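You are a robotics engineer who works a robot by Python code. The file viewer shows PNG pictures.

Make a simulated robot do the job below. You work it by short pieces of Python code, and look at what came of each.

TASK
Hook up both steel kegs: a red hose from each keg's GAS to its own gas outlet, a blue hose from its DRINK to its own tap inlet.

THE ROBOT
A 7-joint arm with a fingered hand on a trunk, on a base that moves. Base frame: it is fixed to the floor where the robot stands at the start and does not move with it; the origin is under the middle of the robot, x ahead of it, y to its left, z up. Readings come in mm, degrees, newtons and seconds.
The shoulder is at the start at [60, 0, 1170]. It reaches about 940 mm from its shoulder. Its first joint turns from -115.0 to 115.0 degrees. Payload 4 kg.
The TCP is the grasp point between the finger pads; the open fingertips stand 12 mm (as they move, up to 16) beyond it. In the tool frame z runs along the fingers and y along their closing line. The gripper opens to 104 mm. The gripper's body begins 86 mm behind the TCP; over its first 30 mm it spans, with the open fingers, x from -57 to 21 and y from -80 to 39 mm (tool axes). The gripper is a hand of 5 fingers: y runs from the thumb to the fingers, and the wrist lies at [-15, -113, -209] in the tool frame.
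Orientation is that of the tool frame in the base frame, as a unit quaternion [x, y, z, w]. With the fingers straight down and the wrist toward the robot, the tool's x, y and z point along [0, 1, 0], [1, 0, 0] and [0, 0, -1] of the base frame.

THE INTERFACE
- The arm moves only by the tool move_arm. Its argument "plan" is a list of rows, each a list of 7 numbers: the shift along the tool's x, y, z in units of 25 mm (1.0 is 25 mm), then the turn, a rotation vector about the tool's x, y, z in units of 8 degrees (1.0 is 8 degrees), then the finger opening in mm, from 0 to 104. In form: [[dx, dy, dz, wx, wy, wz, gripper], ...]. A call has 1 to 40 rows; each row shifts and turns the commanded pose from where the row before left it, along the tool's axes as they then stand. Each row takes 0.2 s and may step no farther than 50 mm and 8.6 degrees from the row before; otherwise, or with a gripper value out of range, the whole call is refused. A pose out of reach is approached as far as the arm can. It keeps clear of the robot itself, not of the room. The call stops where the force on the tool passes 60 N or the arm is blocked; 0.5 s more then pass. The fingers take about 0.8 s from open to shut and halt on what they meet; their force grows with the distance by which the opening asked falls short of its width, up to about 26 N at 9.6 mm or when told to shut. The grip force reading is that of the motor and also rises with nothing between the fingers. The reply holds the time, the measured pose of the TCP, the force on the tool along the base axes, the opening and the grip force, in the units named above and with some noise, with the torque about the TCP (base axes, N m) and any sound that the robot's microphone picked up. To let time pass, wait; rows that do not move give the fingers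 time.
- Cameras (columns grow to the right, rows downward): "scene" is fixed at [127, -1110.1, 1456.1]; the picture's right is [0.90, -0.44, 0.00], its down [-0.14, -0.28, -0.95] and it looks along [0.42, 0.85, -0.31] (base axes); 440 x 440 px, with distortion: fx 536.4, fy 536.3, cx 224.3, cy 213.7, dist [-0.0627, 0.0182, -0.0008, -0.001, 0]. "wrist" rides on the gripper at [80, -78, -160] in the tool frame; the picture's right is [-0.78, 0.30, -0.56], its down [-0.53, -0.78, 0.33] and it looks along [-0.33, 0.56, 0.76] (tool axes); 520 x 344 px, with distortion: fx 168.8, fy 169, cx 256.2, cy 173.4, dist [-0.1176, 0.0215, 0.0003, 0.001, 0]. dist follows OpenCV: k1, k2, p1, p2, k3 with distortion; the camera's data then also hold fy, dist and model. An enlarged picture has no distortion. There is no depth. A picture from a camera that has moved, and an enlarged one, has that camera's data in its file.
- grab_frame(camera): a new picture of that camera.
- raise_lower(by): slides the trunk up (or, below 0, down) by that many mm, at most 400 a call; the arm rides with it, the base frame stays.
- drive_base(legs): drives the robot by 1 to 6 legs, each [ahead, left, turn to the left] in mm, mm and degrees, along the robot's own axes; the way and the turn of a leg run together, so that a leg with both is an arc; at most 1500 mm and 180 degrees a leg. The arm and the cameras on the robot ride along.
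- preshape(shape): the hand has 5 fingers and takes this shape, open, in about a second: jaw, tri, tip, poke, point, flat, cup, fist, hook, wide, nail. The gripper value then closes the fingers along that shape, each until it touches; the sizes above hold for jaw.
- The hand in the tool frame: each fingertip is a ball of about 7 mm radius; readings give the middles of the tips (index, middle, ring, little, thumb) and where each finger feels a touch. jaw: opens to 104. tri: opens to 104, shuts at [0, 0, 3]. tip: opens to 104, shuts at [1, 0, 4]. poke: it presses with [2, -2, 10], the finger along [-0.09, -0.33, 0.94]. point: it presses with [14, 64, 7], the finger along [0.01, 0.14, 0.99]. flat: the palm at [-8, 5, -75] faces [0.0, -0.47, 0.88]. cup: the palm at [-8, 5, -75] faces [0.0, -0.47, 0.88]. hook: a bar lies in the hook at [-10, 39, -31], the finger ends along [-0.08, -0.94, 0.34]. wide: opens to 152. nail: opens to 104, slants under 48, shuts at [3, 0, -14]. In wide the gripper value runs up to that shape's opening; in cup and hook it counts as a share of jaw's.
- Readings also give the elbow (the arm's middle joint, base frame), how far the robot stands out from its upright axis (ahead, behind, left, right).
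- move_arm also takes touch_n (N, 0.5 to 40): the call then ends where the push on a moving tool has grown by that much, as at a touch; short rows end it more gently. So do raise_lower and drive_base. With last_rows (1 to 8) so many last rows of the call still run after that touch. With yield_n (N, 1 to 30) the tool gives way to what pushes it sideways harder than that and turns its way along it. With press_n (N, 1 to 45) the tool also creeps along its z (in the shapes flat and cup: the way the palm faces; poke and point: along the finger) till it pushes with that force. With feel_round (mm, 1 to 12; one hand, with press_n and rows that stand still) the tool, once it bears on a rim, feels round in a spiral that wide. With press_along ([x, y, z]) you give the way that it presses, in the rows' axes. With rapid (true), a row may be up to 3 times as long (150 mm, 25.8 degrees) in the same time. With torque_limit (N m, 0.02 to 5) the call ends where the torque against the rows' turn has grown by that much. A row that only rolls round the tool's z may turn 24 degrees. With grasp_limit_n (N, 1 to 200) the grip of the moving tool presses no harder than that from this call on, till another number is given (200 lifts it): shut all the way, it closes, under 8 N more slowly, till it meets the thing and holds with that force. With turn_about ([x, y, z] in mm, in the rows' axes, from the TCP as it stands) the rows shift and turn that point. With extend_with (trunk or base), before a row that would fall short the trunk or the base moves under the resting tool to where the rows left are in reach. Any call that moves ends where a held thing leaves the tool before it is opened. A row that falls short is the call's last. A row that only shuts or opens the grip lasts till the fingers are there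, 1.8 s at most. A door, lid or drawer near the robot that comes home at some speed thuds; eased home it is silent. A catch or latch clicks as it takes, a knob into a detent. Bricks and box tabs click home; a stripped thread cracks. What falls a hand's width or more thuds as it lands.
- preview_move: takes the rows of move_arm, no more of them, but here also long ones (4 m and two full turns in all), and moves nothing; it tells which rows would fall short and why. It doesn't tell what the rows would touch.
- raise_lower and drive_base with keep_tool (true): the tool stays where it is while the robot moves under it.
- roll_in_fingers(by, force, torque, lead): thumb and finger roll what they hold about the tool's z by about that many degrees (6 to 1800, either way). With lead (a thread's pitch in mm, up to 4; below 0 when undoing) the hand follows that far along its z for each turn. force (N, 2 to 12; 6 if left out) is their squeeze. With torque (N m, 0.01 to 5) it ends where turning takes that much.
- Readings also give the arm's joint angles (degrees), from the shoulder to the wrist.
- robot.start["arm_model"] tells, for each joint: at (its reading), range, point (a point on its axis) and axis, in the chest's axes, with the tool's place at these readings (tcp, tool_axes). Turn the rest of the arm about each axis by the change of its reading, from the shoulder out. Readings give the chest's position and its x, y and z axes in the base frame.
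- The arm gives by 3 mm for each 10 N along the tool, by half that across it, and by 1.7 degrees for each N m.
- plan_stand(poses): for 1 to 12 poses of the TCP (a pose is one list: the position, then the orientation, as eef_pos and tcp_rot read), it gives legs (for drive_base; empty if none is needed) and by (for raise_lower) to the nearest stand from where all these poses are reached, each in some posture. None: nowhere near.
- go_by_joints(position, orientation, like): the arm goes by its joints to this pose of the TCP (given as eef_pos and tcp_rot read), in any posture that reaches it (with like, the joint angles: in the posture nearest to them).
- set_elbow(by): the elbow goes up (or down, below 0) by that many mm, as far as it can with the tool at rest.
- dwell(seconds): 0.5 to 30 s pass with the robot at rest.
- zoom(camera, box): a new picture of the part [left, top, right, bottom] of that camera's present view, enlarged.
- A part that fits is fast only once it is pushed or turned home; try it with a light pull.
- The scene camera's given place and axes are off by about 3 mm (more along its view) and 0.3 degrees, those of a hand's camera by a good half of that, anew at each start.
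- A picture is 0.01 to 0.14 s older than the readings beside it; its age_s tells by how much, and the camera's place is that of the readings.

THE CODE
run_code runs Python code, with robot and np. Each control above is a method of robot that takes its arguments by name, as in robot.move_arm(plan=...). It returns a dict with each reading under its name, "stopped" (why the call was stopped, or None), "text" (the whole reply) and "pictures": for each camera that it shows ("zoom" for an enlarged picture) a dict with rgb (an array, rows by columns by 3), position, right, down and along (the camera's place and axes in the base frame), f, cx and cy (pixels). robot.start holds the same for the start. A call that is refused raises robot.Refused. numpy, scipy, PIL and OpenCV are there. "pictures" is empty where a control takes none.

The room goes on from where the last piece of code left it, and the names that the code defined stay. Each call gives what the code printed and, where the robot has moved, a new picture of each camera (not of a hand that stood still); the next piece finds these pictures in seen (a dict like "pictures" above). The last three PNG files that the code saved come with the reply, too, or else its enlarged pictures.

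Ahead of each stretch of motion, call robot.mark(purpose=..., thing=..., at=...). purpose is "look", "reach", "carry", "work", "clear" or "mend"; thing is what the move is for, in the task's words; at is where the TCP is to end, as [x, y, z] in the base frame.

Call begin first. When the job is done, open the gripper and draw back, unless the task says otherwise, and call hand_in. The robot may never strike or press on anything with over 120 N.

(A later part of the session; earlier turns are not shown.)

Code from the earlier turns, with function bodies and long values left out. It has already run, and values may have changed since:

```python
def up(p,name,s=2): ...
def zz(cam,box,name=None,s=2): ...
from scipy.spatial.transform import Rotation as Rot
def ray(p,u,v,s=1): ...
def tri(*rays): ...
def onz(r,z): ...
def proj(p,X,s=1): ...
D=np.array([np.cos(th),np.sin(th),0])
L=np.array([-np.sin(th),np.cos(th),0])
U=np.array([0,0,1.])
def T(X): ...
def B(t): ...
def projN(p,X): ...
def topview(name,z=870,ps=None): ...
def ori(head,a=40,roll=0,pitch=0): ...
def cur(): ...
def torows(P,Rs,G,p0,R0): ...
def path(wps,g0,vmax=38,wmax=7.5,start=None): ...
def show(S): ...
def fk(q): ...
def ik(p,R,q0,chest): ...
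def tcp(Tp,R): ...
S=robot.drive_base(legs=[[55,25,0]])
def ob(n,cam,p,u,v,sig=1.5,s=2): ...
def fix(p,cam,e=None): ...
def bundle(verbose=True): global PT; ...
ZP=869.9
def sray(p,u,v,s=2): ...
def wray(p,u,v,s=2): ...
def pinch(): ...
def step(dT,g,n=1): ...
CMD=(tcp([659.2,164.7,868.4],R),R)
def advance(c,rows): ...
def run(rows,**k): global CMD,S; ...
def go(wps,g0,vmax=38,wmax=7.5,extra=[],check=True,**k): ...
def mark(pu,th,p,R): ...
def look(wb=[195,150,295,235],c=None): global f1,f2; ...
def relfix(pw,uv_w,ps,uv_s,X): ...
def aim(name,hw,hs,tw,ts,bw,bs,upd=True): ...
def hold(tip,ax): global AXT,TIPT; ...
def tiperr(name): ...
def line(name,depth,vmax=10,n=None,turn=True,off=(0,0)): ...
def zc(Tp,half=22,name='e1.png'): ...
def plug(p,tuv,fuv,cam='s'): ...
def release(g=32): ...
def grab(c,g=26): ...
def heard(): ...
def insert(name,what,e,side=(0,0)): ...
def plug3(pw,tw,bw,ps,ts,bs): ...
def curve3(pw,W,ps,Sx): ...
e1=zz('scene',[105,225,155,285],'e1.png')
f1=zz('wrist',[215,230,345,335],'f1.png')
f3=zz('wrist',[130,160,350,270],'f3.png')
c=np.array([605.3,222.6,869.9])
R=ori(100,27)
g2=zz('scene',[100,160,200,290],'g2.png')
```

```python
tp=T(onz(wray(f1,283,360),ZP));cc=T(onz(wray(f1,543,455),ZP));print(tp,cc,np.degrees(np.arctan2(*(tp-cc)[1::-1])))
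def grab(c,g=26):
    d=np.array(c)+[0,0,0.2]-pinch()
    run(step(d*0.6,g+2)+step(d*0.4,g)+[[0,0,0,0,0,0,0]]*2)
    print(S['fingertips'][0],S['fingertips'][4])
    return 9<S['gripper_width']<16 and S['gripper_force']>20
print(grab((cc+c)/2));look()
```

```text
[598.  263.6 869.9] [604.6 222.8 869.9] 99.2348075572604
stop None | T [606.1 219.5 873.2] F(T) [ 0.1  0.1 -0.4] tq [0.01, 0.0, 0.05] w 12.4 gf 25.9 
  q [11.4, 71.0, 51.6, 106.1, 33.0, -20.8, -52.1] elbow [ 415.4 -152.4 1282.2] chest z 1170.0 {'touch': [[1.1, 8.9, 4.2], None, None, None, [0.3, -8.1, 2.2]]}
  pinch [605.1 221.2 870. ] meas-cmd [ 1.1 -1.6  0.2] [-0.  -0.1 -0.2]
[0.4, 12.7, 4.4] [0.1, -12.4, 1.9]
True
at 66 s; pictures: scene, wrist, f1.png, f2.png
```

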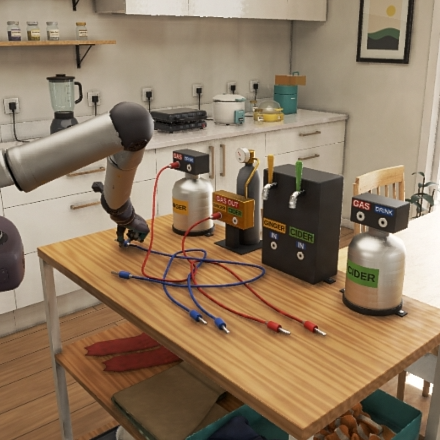

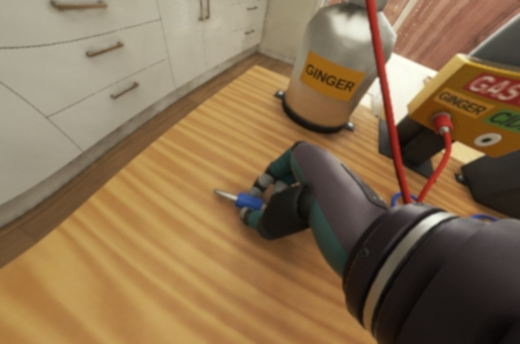

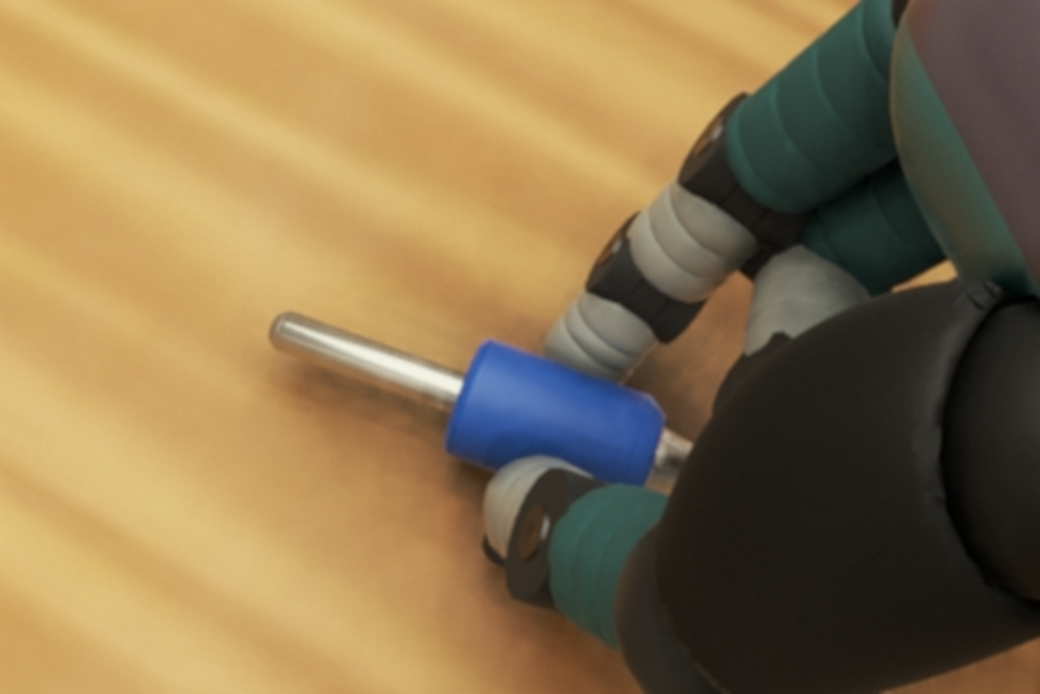

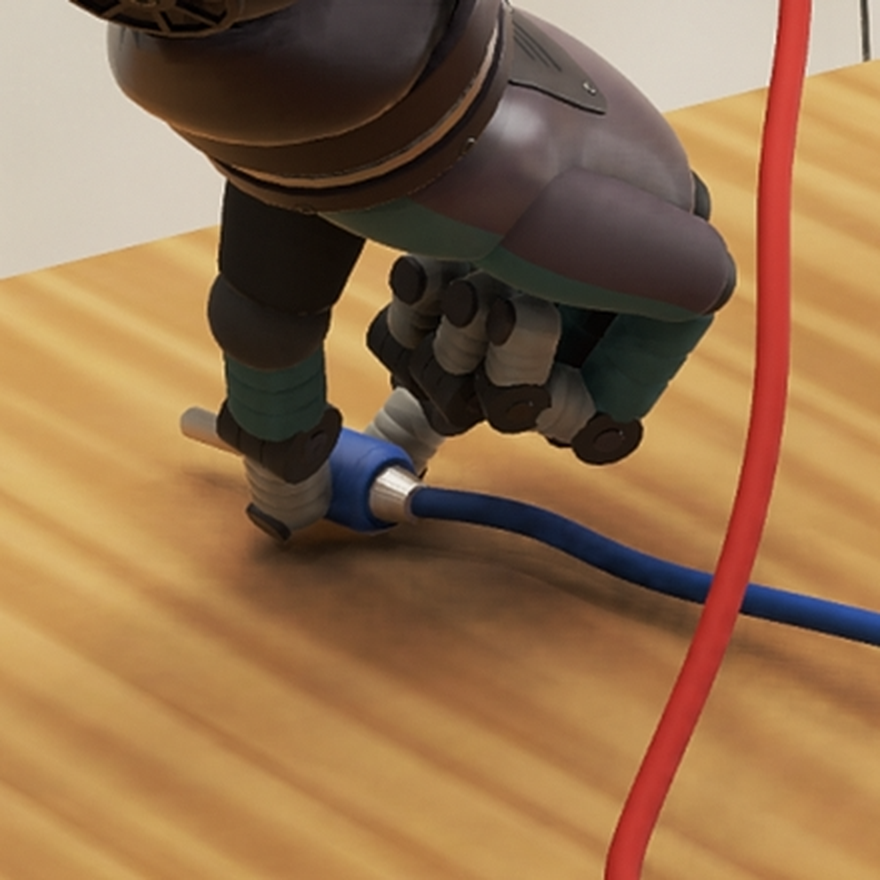

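```python
sock=T(PT['GkD']);Rk=ori(0,27,-6,-3)
wp=[([582,234,897],ori(95,27),0),([570,212,975],ori(70,27),0),([635,180,1062],ori(26,27),0),(sock+[-95,0,4],ori(4,27,-5,-2),0),(sock-[57,0,0],Rk,0)]
mark('carry','blue hose plug to the GINGER keg DRINK',sock-[57,0,0],Rk)
go(wp,0,vmax=22,wmax=6)
look();g1=zz('scene',[115,150,275,345],'g1.png')
```

```text
stop None | T [ 762.1  176.8 1080.5] F(T) [-1.1  0.3 -0.3] tq [0.0, -0.02, 0.03] w 11.7 gf 26.7 
  q [-17.3, 64.1, 60.1, 56.1, 92.0, -94.6, -30.8] elbow [ 432.     5.8 1322.6] chest z 1169.5 {'touch': [[1.2, 10.1, 4.1], None, None, None, [1.1, -8.9, 2.9]]}
  pinch [ 763.8  177.8 1077.3] meas-cmd [-0.2  1.3  0.1] [-0.2  0.1  0.2]
at 72 s; pictures: scene, wrist, f1.png, f2.png, g1.png
```

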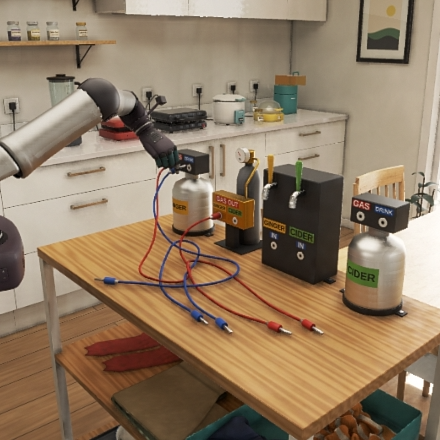

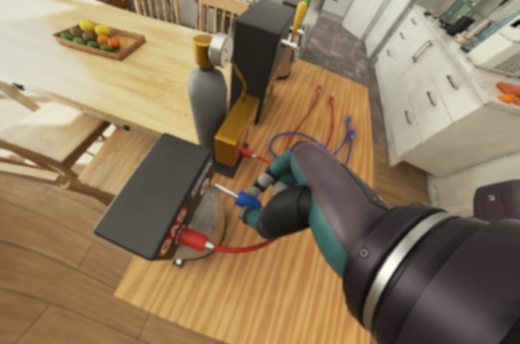

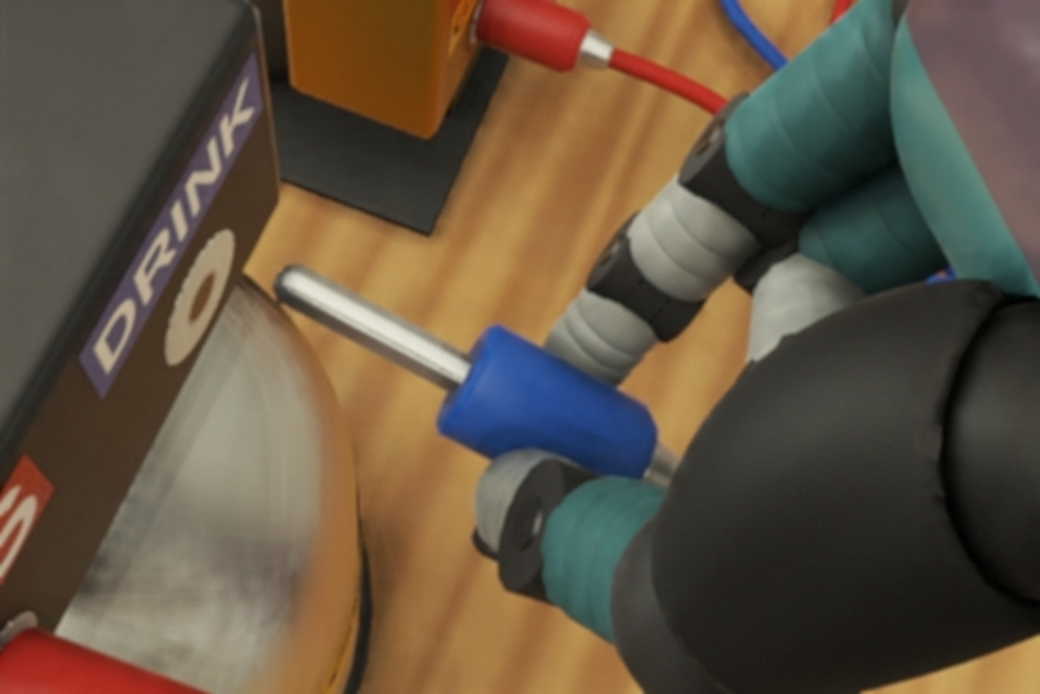

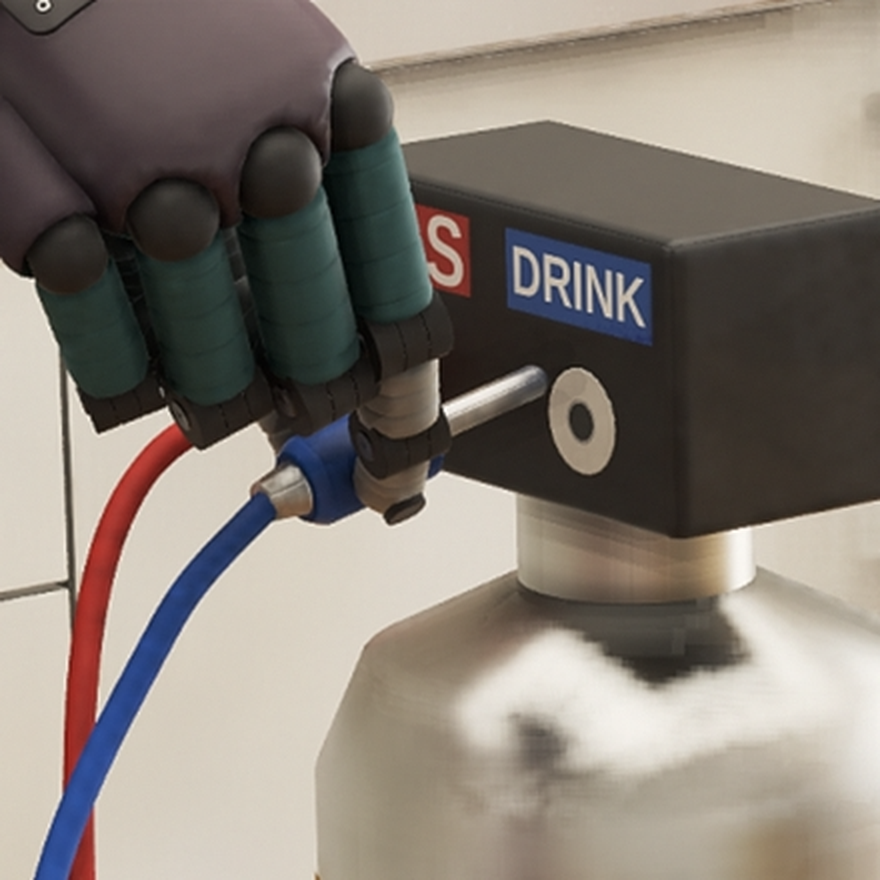

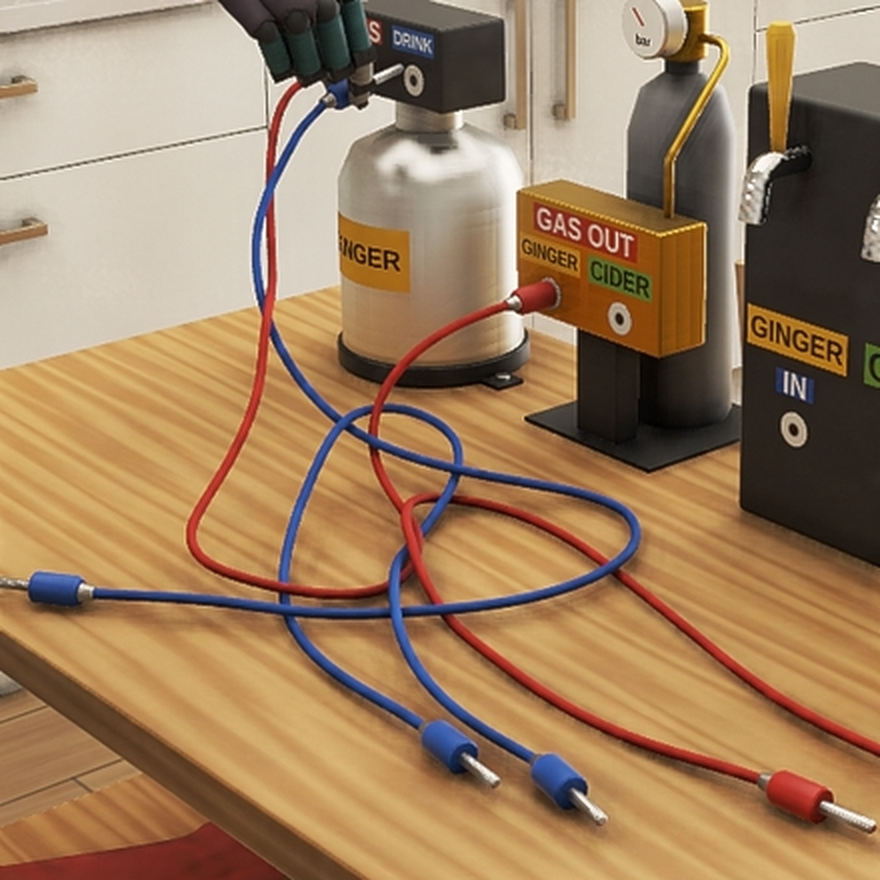

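```python
tip,ax=aim('GkD',(201,297),(582,421),(294,285),(531,382),(662,465),(266,503));hold(tip,ax)
print(T(onz(sray(g1,57,589),ZP)))
rows=line('GkD',-6);pe,Re=advance(CMD,rows)
print([T(pe+Re.apply(x)-PT['GkD']) for x in ([80,-78,-160],[-15,-113,-209],[14,35,-35],[22,45,-80])])
print(robot.preview_move(plan=rows+[[*(Re.inv().apply(D)*45/25),0,0,0,0]])['text'])
```

```text
err [-1.48, 1.72, 3.89, -0.08, 0.15, 0.01] [0.21, 0.84, -1.28, 0.01, 0.34, 0.02] rms 0.6646318452260008
hole [ 820.5  176.1 1077.8] tip [ 806.5  173.2 1088.2] [0.4, 0.4] tip-hole [-14.   -2.8  10.4] tip-pinch [42.7 -4.6 10.9] yaw -1.5 pitch 12.9
[439.2  20.1 869.9]
[array([ -2.7,  60.5, 181.9]), array([-105.2,   92.5,  215.3]), array([-43.9, -37.7,  35.5]), array([-44.7, -52.4,  79.9])]
would fall short: row 6 (row 6: joint 4 at its end (1 is at the shoulder); short by 10.0 mm and 0.0 degrees; the last pose is in reach with the trunk moved by 50.0 mm; with extend_with the robot looks for a place from which the rows are in reach)
fingertips at the last pose, as now bent (base frame): [[746.0, 370.0, 1076.0], [724.0, 373.0, 1136.0], [706.0, 370.0, 1141.0], [694.0, 368.0, 1142.0], [740.0, 395.0, 1079.0]]
at 72 s; pictures: scene, wrist
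```

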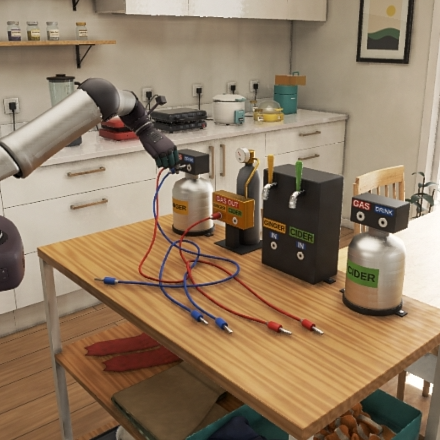

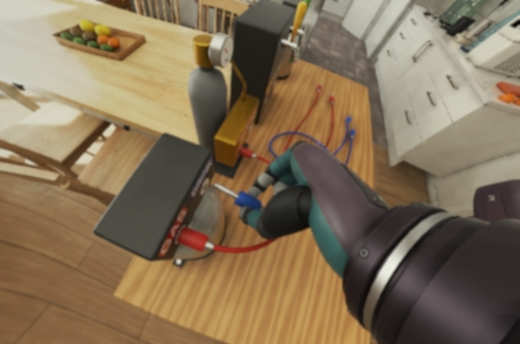

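```python
pf=pe+D*43;q0=np.array(S['joint angles']);ch0=np.array(S['chest position'])
for dv in ([30,70,0],[30,0,0],[30,0,100],[0,0,130],[30,70,100],[30,130,0]):
    q,e=ik(pf,Re,q0,ch0+B(dv));print(dv,q,round(e,1))
print(T(ch0),S['stands out'])
```

```text
[30, 70, 0] [-23.1  60.   29.1  42.8 122.9 -88.9 -55.3] 0.0
[30, 0, 0] [-32.   66.4  28.7  29.6 122.3 -95.5 -55.6] 0.0
[30, 0, 100] [-30.7  72.1  28.8  36.  120.6 -86.8 -48.3] 0.0
[0, 0, 130] [-34.4  83.3  28.   16.4 120.  -89.2 -56.1] 0.0
[30, 70, 100] [-22.2  66.7  28.9  47.7 119.9 -80.8 -48.1] 0.0
[30, 130, 0] [-16.3  56.6  29.1  49.5 123.  -84.3 -57.2] 0.0
[  63.9   11.4 1169.5] [650.0, 276.0, 468.0, 276.0]
at 72 s; pictures: none, as the robot has not moved
```

```python
v=B([26,70,0])
S=robot.drive_base(legs=[[float(v[0]),float(v[1]),0]],keep_tool=True);show(S);CMD=cur();tiperr('GkD');print(S['robot x, y, heading'])
def line(name,depth,vmax=10,frac=1.,off=(0,0)):
    p,R=cur();a_=R.apply(AXT);v=np.cross(a_,D)
    R2=Rot.from_rotvec(frac*v/np.linalg.norm(v)*np.arcsin(np.linalg.norm(v)))*R
    p2=PT[name]+depth*D+off[0]*L+off[1]*U-R2.apply(TIPT)
    return path([(p2,R2,0)],0,vmax=vmax,wmax=5)
if not S['stopped']:
    run(line('GkD',-6.5,frac=0.8));tiperr('GkD')
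look()
```

```text
stop None | T [ 761.1  175.2 1079.5] F(T) [ 0.3  0.2 -0.3] tq [0.01, 0.03, 0.02] w 11.2 gf 25.7 
  q [-4.6, 58.3, 62.0, 72.1, 93.6, -90.4, -27.5] elbow [ 436.5   12.  1353.5] chest z 1169.6 {'touch': [[-0.3, 9.4, 3.3], None, None, None, [-0.7, -8.2, 3.0]]}
  tip-hole [-15.1  -4.5   9.5] yaw -1.6 pitch 13.0
[60.8, 99.3, -0.1]
stop None | T [ 767.8  178.4 1079.1] F(T) [-0.5  0.2 -0.2] tq [0.05, 0.01, 0.0] w 11.3 gf 26.1 
  q [-8.7, 62.0, 61.8, 59.4, 97.8, -96.7, -41.1] elbow [ 449.9   29.7 1332.4] chest z 1169.6 {'touch': [[0.3, 9.8, 3.3], None, None, None, [0.1, -8.2, 3.5]]}
  pinch [ 768.9  179.5 1075.6] meas-cmd [-1.  -0.3  0.9] [ 0.2 -0.2 -0. ]
  tip-hole [-7.5 -0.3  1. ] yaw -0.3 pitch 2.8
at 77 s; pictures: scene, wrist, f1.png, f2.png
```

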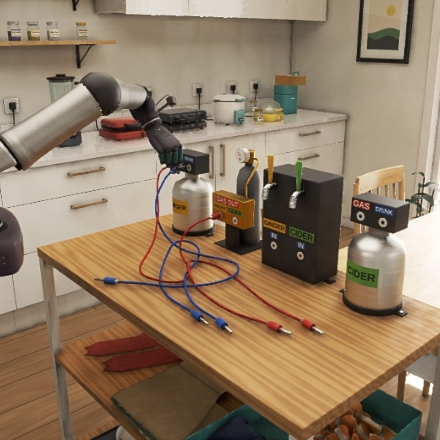

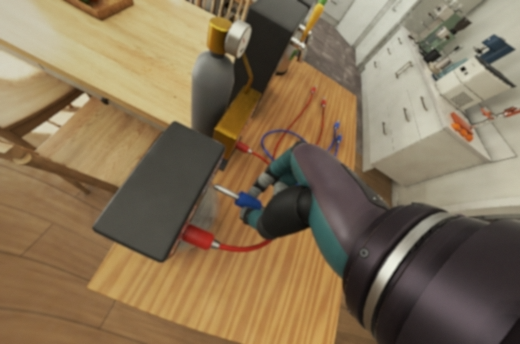

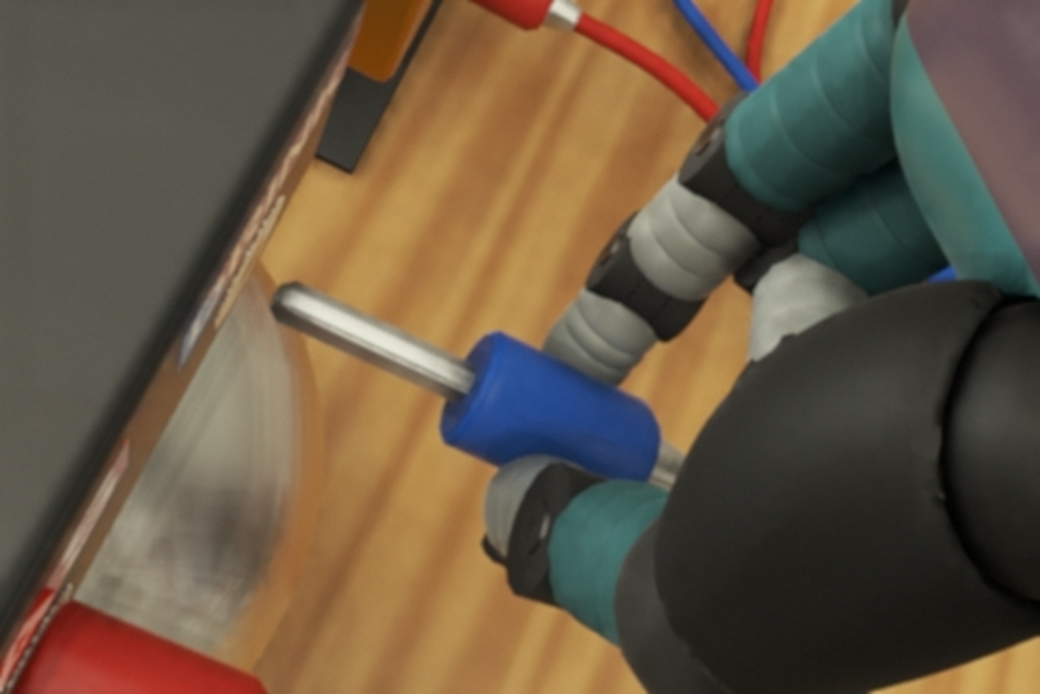

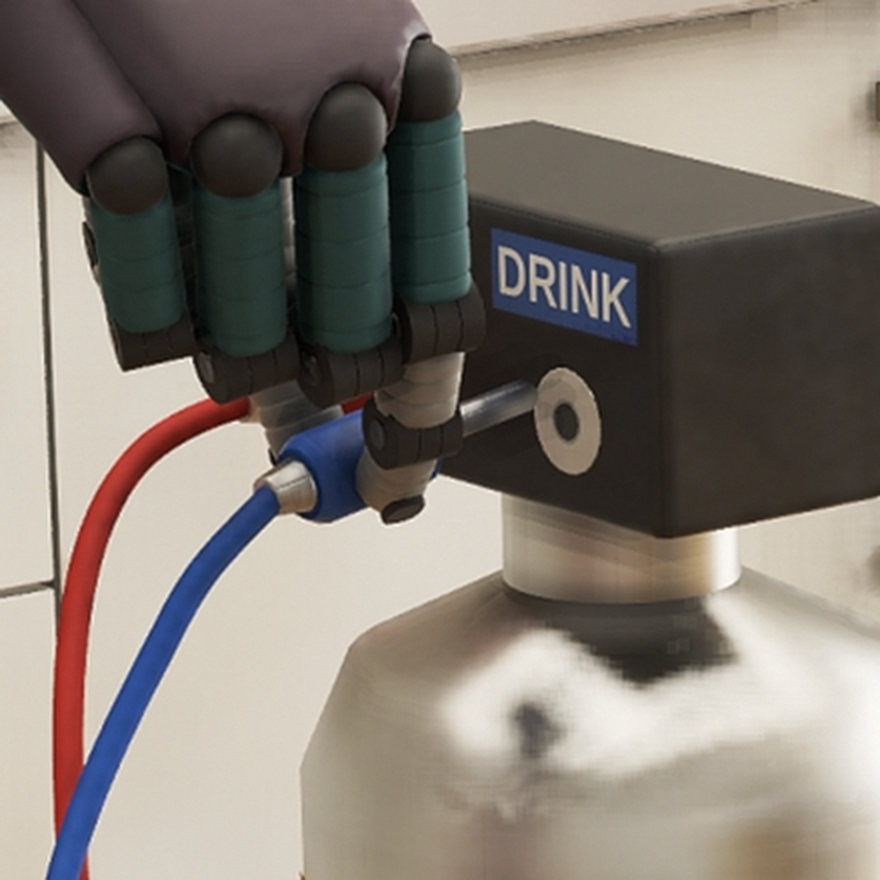

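```python
tip,ax=aim('GkD',(251,262),(567,421),(294,305),(522,396),(668,470),(267,500),upd=False);hold(tip,ax)
print(proj(fix(f1,'w'),PT['GkD'],2))
```

```text
hole [ 820.5  176.1 1077.8] tip [ 812.6  180.6 1083. ] [0.3, 0.3] tip-hole [-7.9  4.5  5.2] tip-pinch [43.7  1.1  7.3] yaw 4.0 pitch 8.4
[241.4 261.5]
at 77 s; pictures: none, as the robot has not moved
```

```python
run(step([3.4,-4.7,-5.5],0,3)+[[0,0,0,0,0,0,0]]);tiperr('GkD');look([200,160,270,215])
```

```text
stop None | T [ 772.3  175.2 1073.8] F(T) [-0.2 -0.5 -0.5] tq [-0.02, -0.04, 0.04] w 11.8 gf 26.2 
  q [-8.5, 62.6, 61.5, 59.0, 97.4, -96.2, -41.5] elbow [ 453.1   30.6 1329.1] chest z 1169.6 {'touch': [[0.9, 11.1, 2.7], None, None, None, [1.1, -7.9, 3.7]]}
  pinch [ 773.3  176.3 1070.3] meas-cmd [-0.   1.2  1.1] [ 0.2 -0.1 -0. ]
  tip-hole [-3.5  1.2 -0.2] yaw 4.0 pitch 8.3
at 81 s; pictures: scene, wrist, f1.png, f2.png
```

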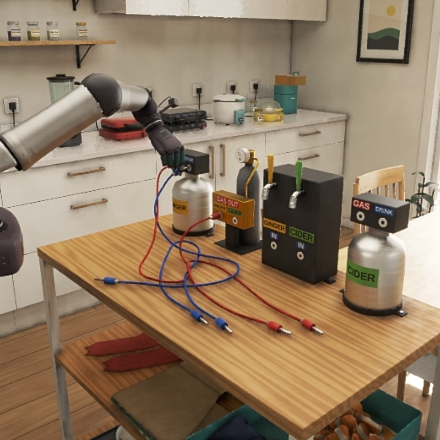

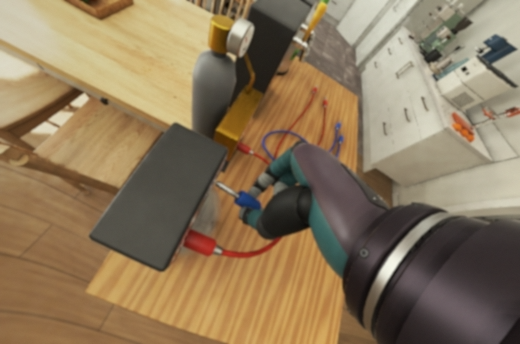

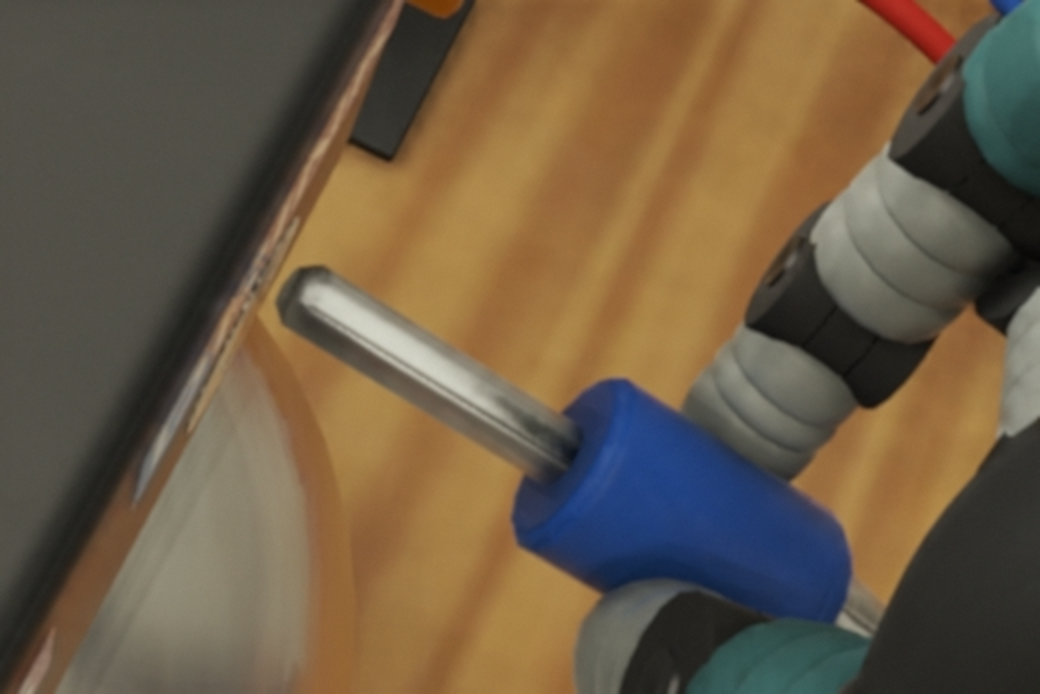

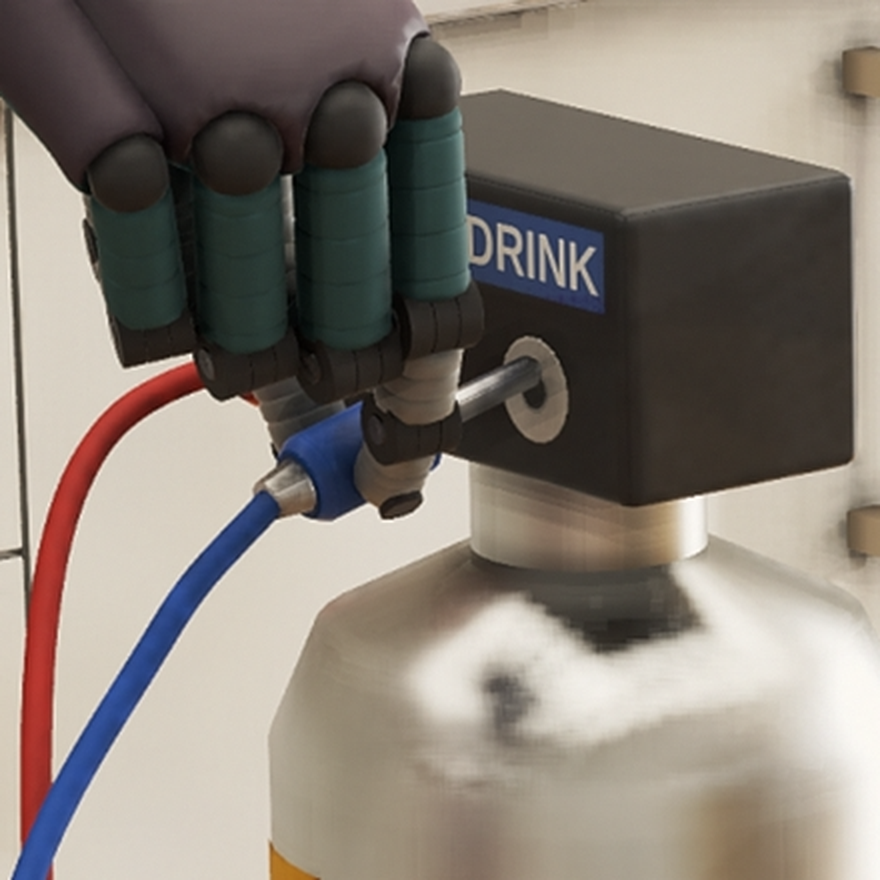

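```python
hw=proj(fix(f1,'w'),PT['GkD'],2);print(hw)
tip,ax=aim('GkD',(246,316),(535,389),(311,299),(525,371),(868,615),(267,502),upd=False)
tip,ax=aim('GkD',hw+[12,0],(535,389),(311,299),(525,371),(868,615),(267,502),upd=False)
f3=zz('wrist',[195,165,235,200],'f3.png')
```

```text
[252.  318.6]
hole [ 820.5  176.1 1077.8] tip [ 816.2  173.7 1082.3] [0.1, 0.1] tip-hole [-4.3 -2.4  4.5] tip-pinch [42.9 -2.6 11.9] yaw 0.4 pitch 14.2
hole [ 820.5  176.1 1077.8] tip [ 817.3  174.4 1082.1] [0.4, 0.4] tip-hole [-3.2 -1.7  4.3] tip-pinch [44.  -1.9 11.8] yaw 0.3 pitch 14.2
at 81 s; pictures: f3.png
```

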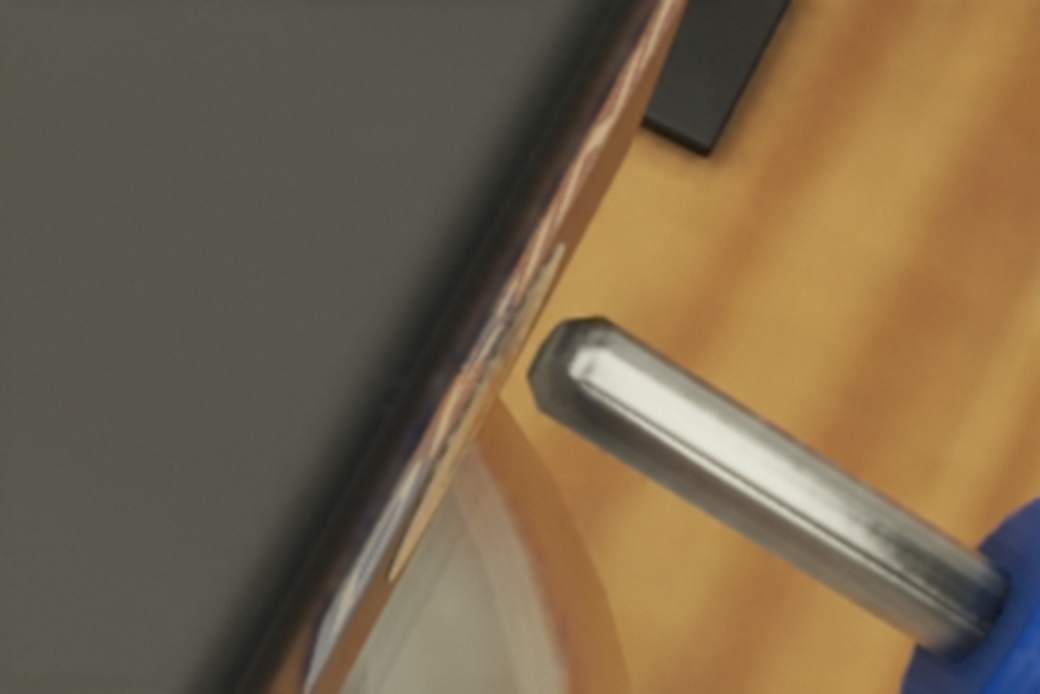

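```python
look([200,160,270,215])
```

```text
at 81 s; pictures: f1.png, f2.png
```

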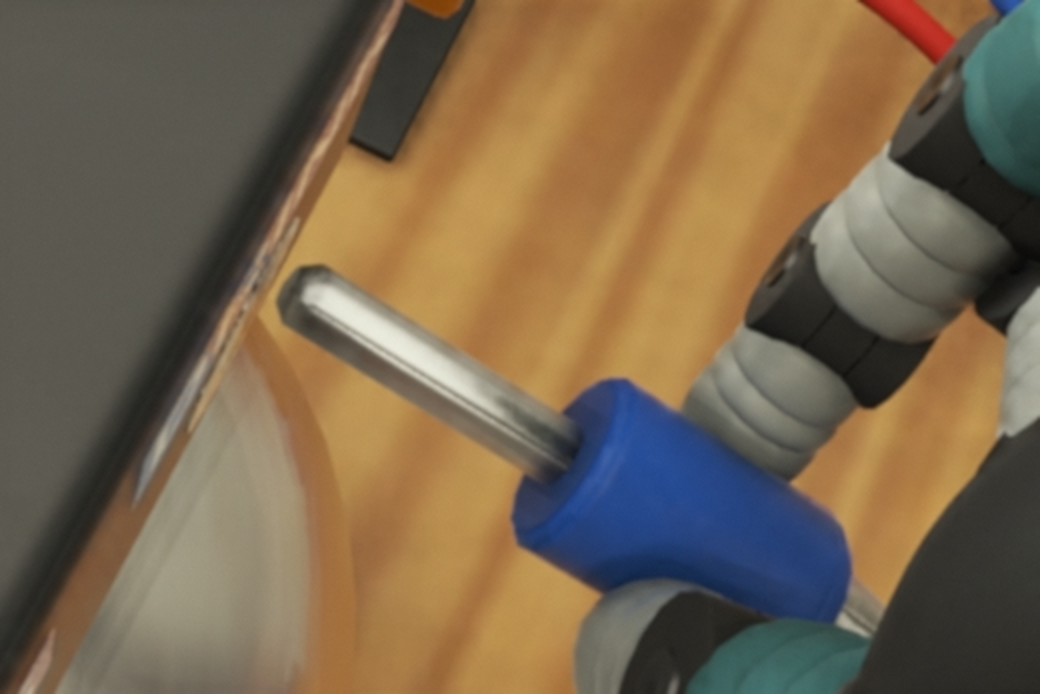

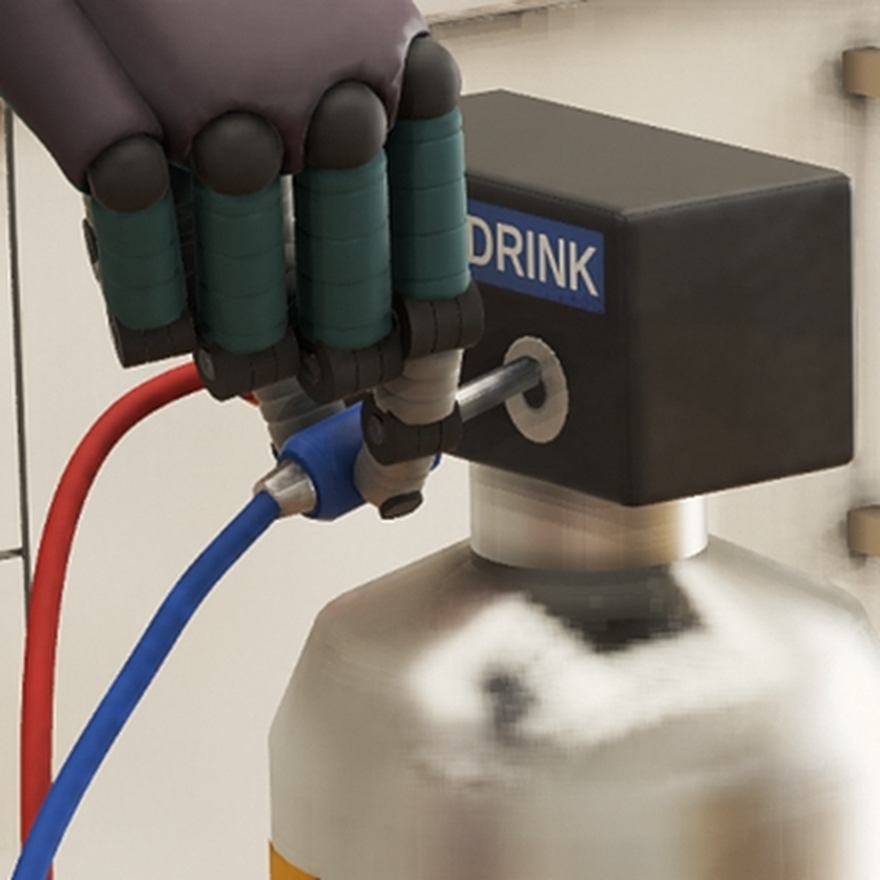

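```python
tip,ax=aim('GkD',(244,322),(535,389),(311,299),(525,371),(868,615),(267,502),upd=False);hold(tip,ax)
mark('work','push blue hose plug into the GINGER keg DRINK',T(PT['GkD'])-[14,0,0],CMD[1])
run(step([0,2.4,-5.3],0,2)+step([9,0,1.2],0,5),touch_n=4);tiperr('GkD');look([200,160,270,215])
```

```text
hole [ 820.5  176.1 1077.8] tip [ 816.1  173.3 1082.4] [0.1, 0.1] tip-hole [-4.4 -2.8  4.6] tip-pinch [42.8 -3.  12.1] yaw 0.4 pitch 14.2
stop None | T [ 781.2  177.4 1069. ] F(T) [-2.8 -1.  -1.3] tq [0.03, 0.03, -0.01] w 11.5 gf 25.5 
  q [-9.8, 63.9, 60.9, 56.5, 96.9, -96.0, -42.5] elbow [ 456.6   34.  1326.1] chest z 1169.6 {'touch': [[0.0, 10.4, 3.4], None, None, None, [0.3, -8.0, 3.5]]}
  pinch [ 782.3  178.5 1065.5] meas-cmd [-0.   1.1  0.4] [ 0.2 -0.1 -0. ]
  tip-hole [ 4.6 -0.5 -0.2] yaw 0.4 pitch 14.2
at 83 s; pictures: scene, wrist, f1.png, f2.png
```

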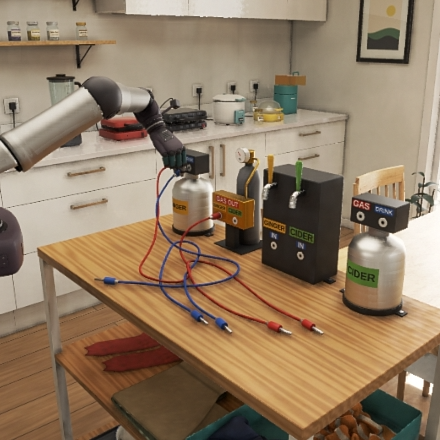

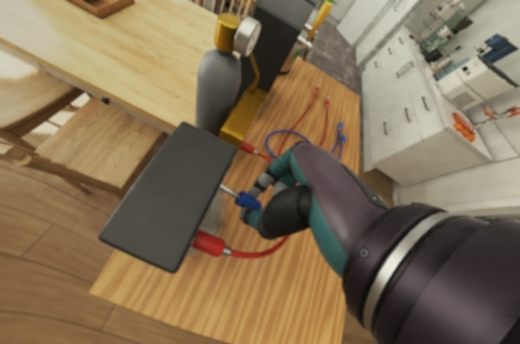

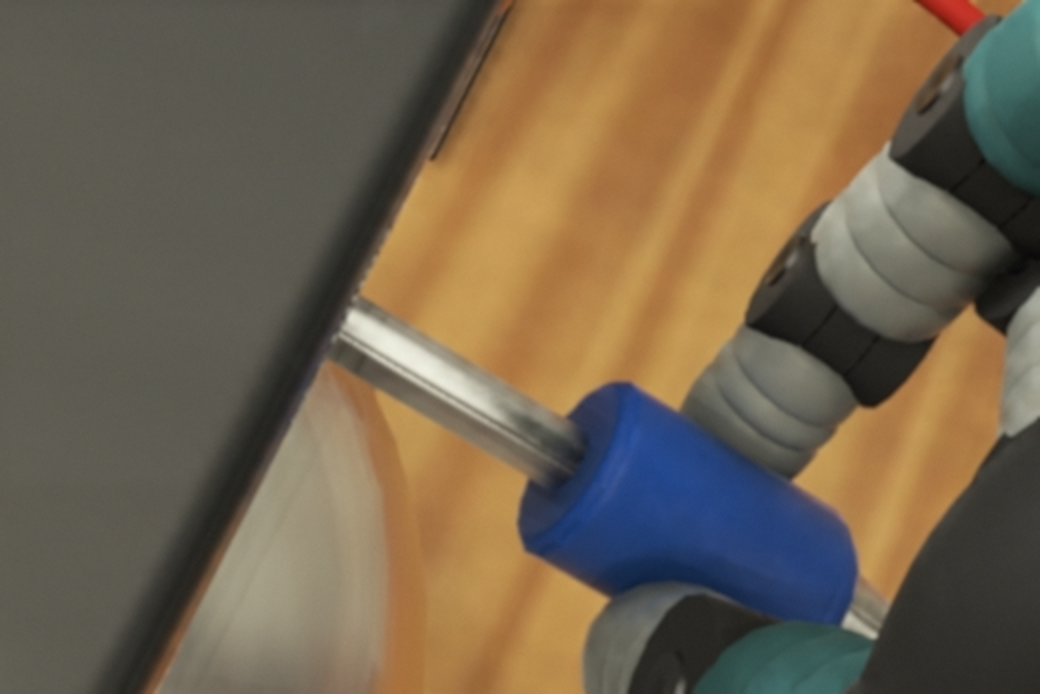

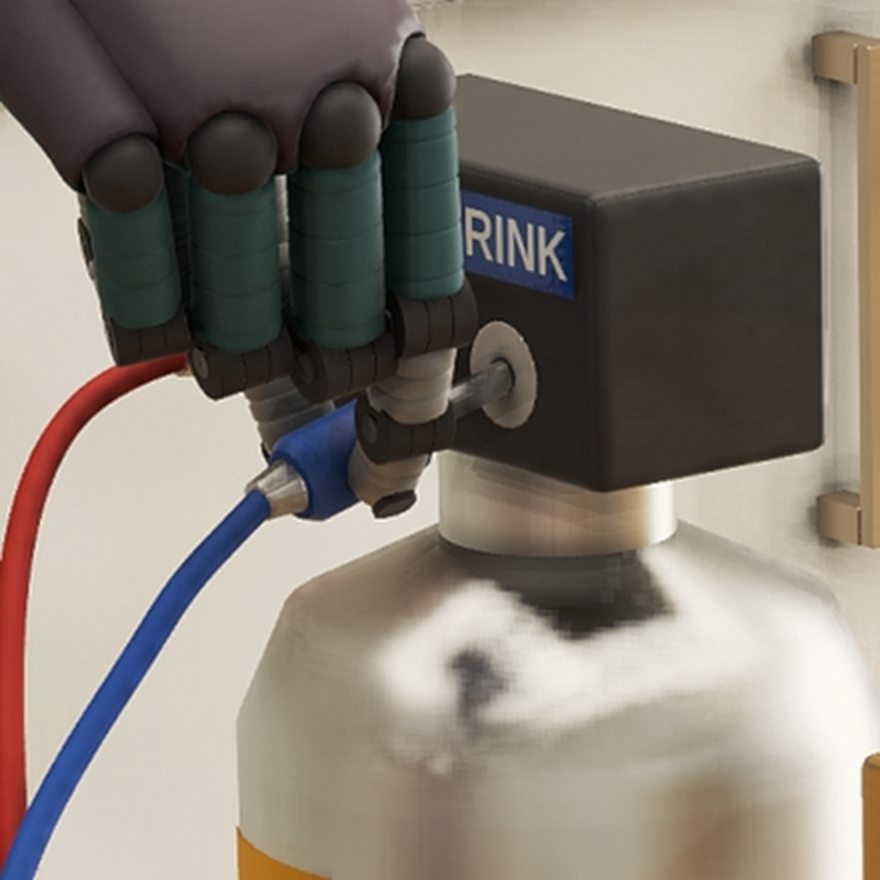

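```python
run(step([3,0.3,7.5],0,4)+step([5,0,3.2],0,3),touch_n=8);look([200,160,270,215])
```

```text
stop None | T [ 787.4  175.3 1078.3] F(T) [-9.9 -2.8 -2.5] tq [-0.07, 0.11, -0.1] w 11.7 gf 25.9 
  q [-11.0, 64.2, 60.7, 52.8, 97.0, -97.1, -45.0] elbow [ 457.3   42.3 1323.3] chest z 1169.5 {'touch': [[0.1, 9.4, 4.5], None, None, None, [-0.9, -7.4, 4.1]]}
  pinch [ 788.4  176.3 1074.8] meas-cmd [-1.9 -1.4 -1. ] [ 0.1  0.5 -0.1]
at 85 s; pictures: scene, wrist, f1.png, f2.png
```

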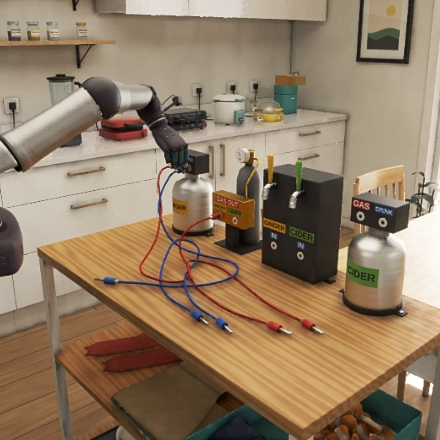

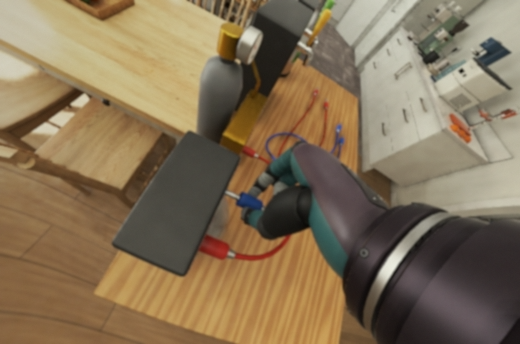

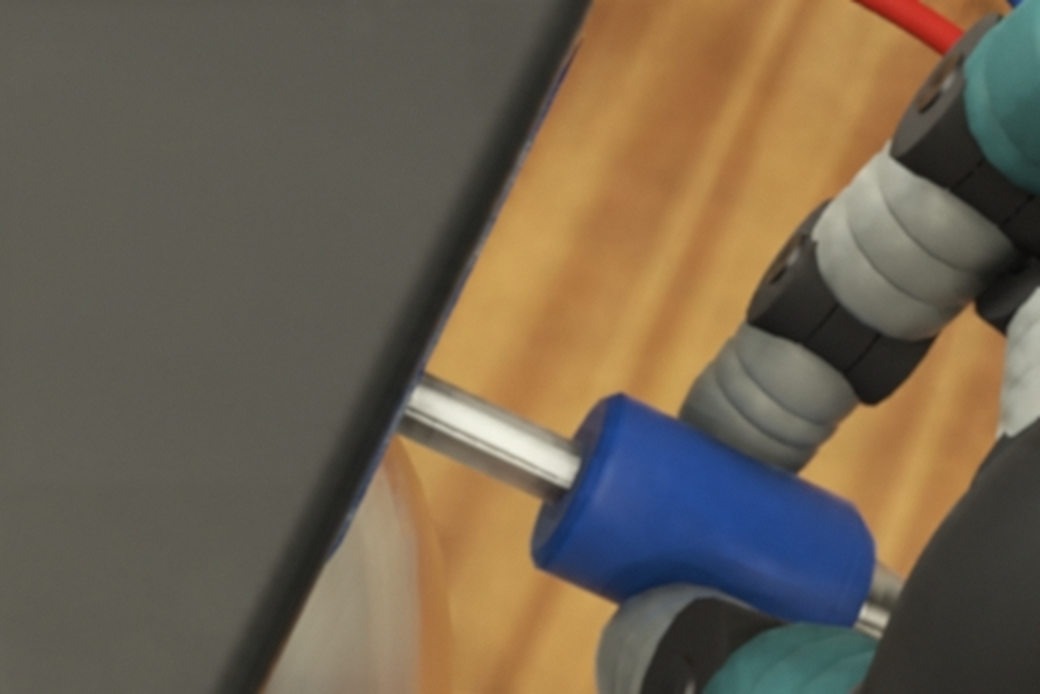

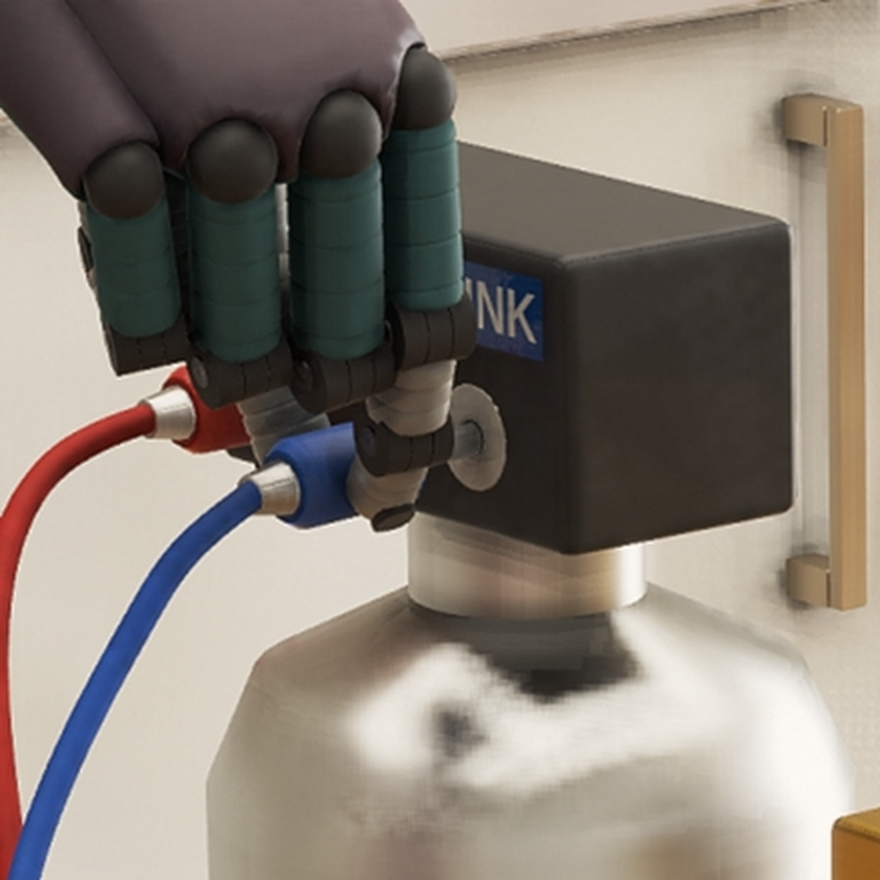

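```python
run(step([4,1.0,1.2],0,2)+step([20,0,0],0,8),touch_n=20);print(heard());look([200,160,270,215])
```

```text
stop None | T [ 806.1  177.  1081.5] F(T) [-18.3  -4.3  -2.5] tq [-0.03, 0.07, -0.2] w 11.9 gf 25.6 
  q [-14.7, 67.0, 59.4, 43.9, 95.8, -97.7, -49.7] elbow [ 464.7   61.9 1309. ] chest z 1170.8 {'touch': [[-0.6, 11.0, 4.0], None, None, None, [-3.1, -6.6, 1.7]]}
  pinch [ 807.1  178.1 1078. ] meas-cmd [-7.2 -0.8  0.8] [-0.   0.6 -0.4]
['heard: snap']
at 87 s; pictures: scene, wrist, f1.png, f2.png
```

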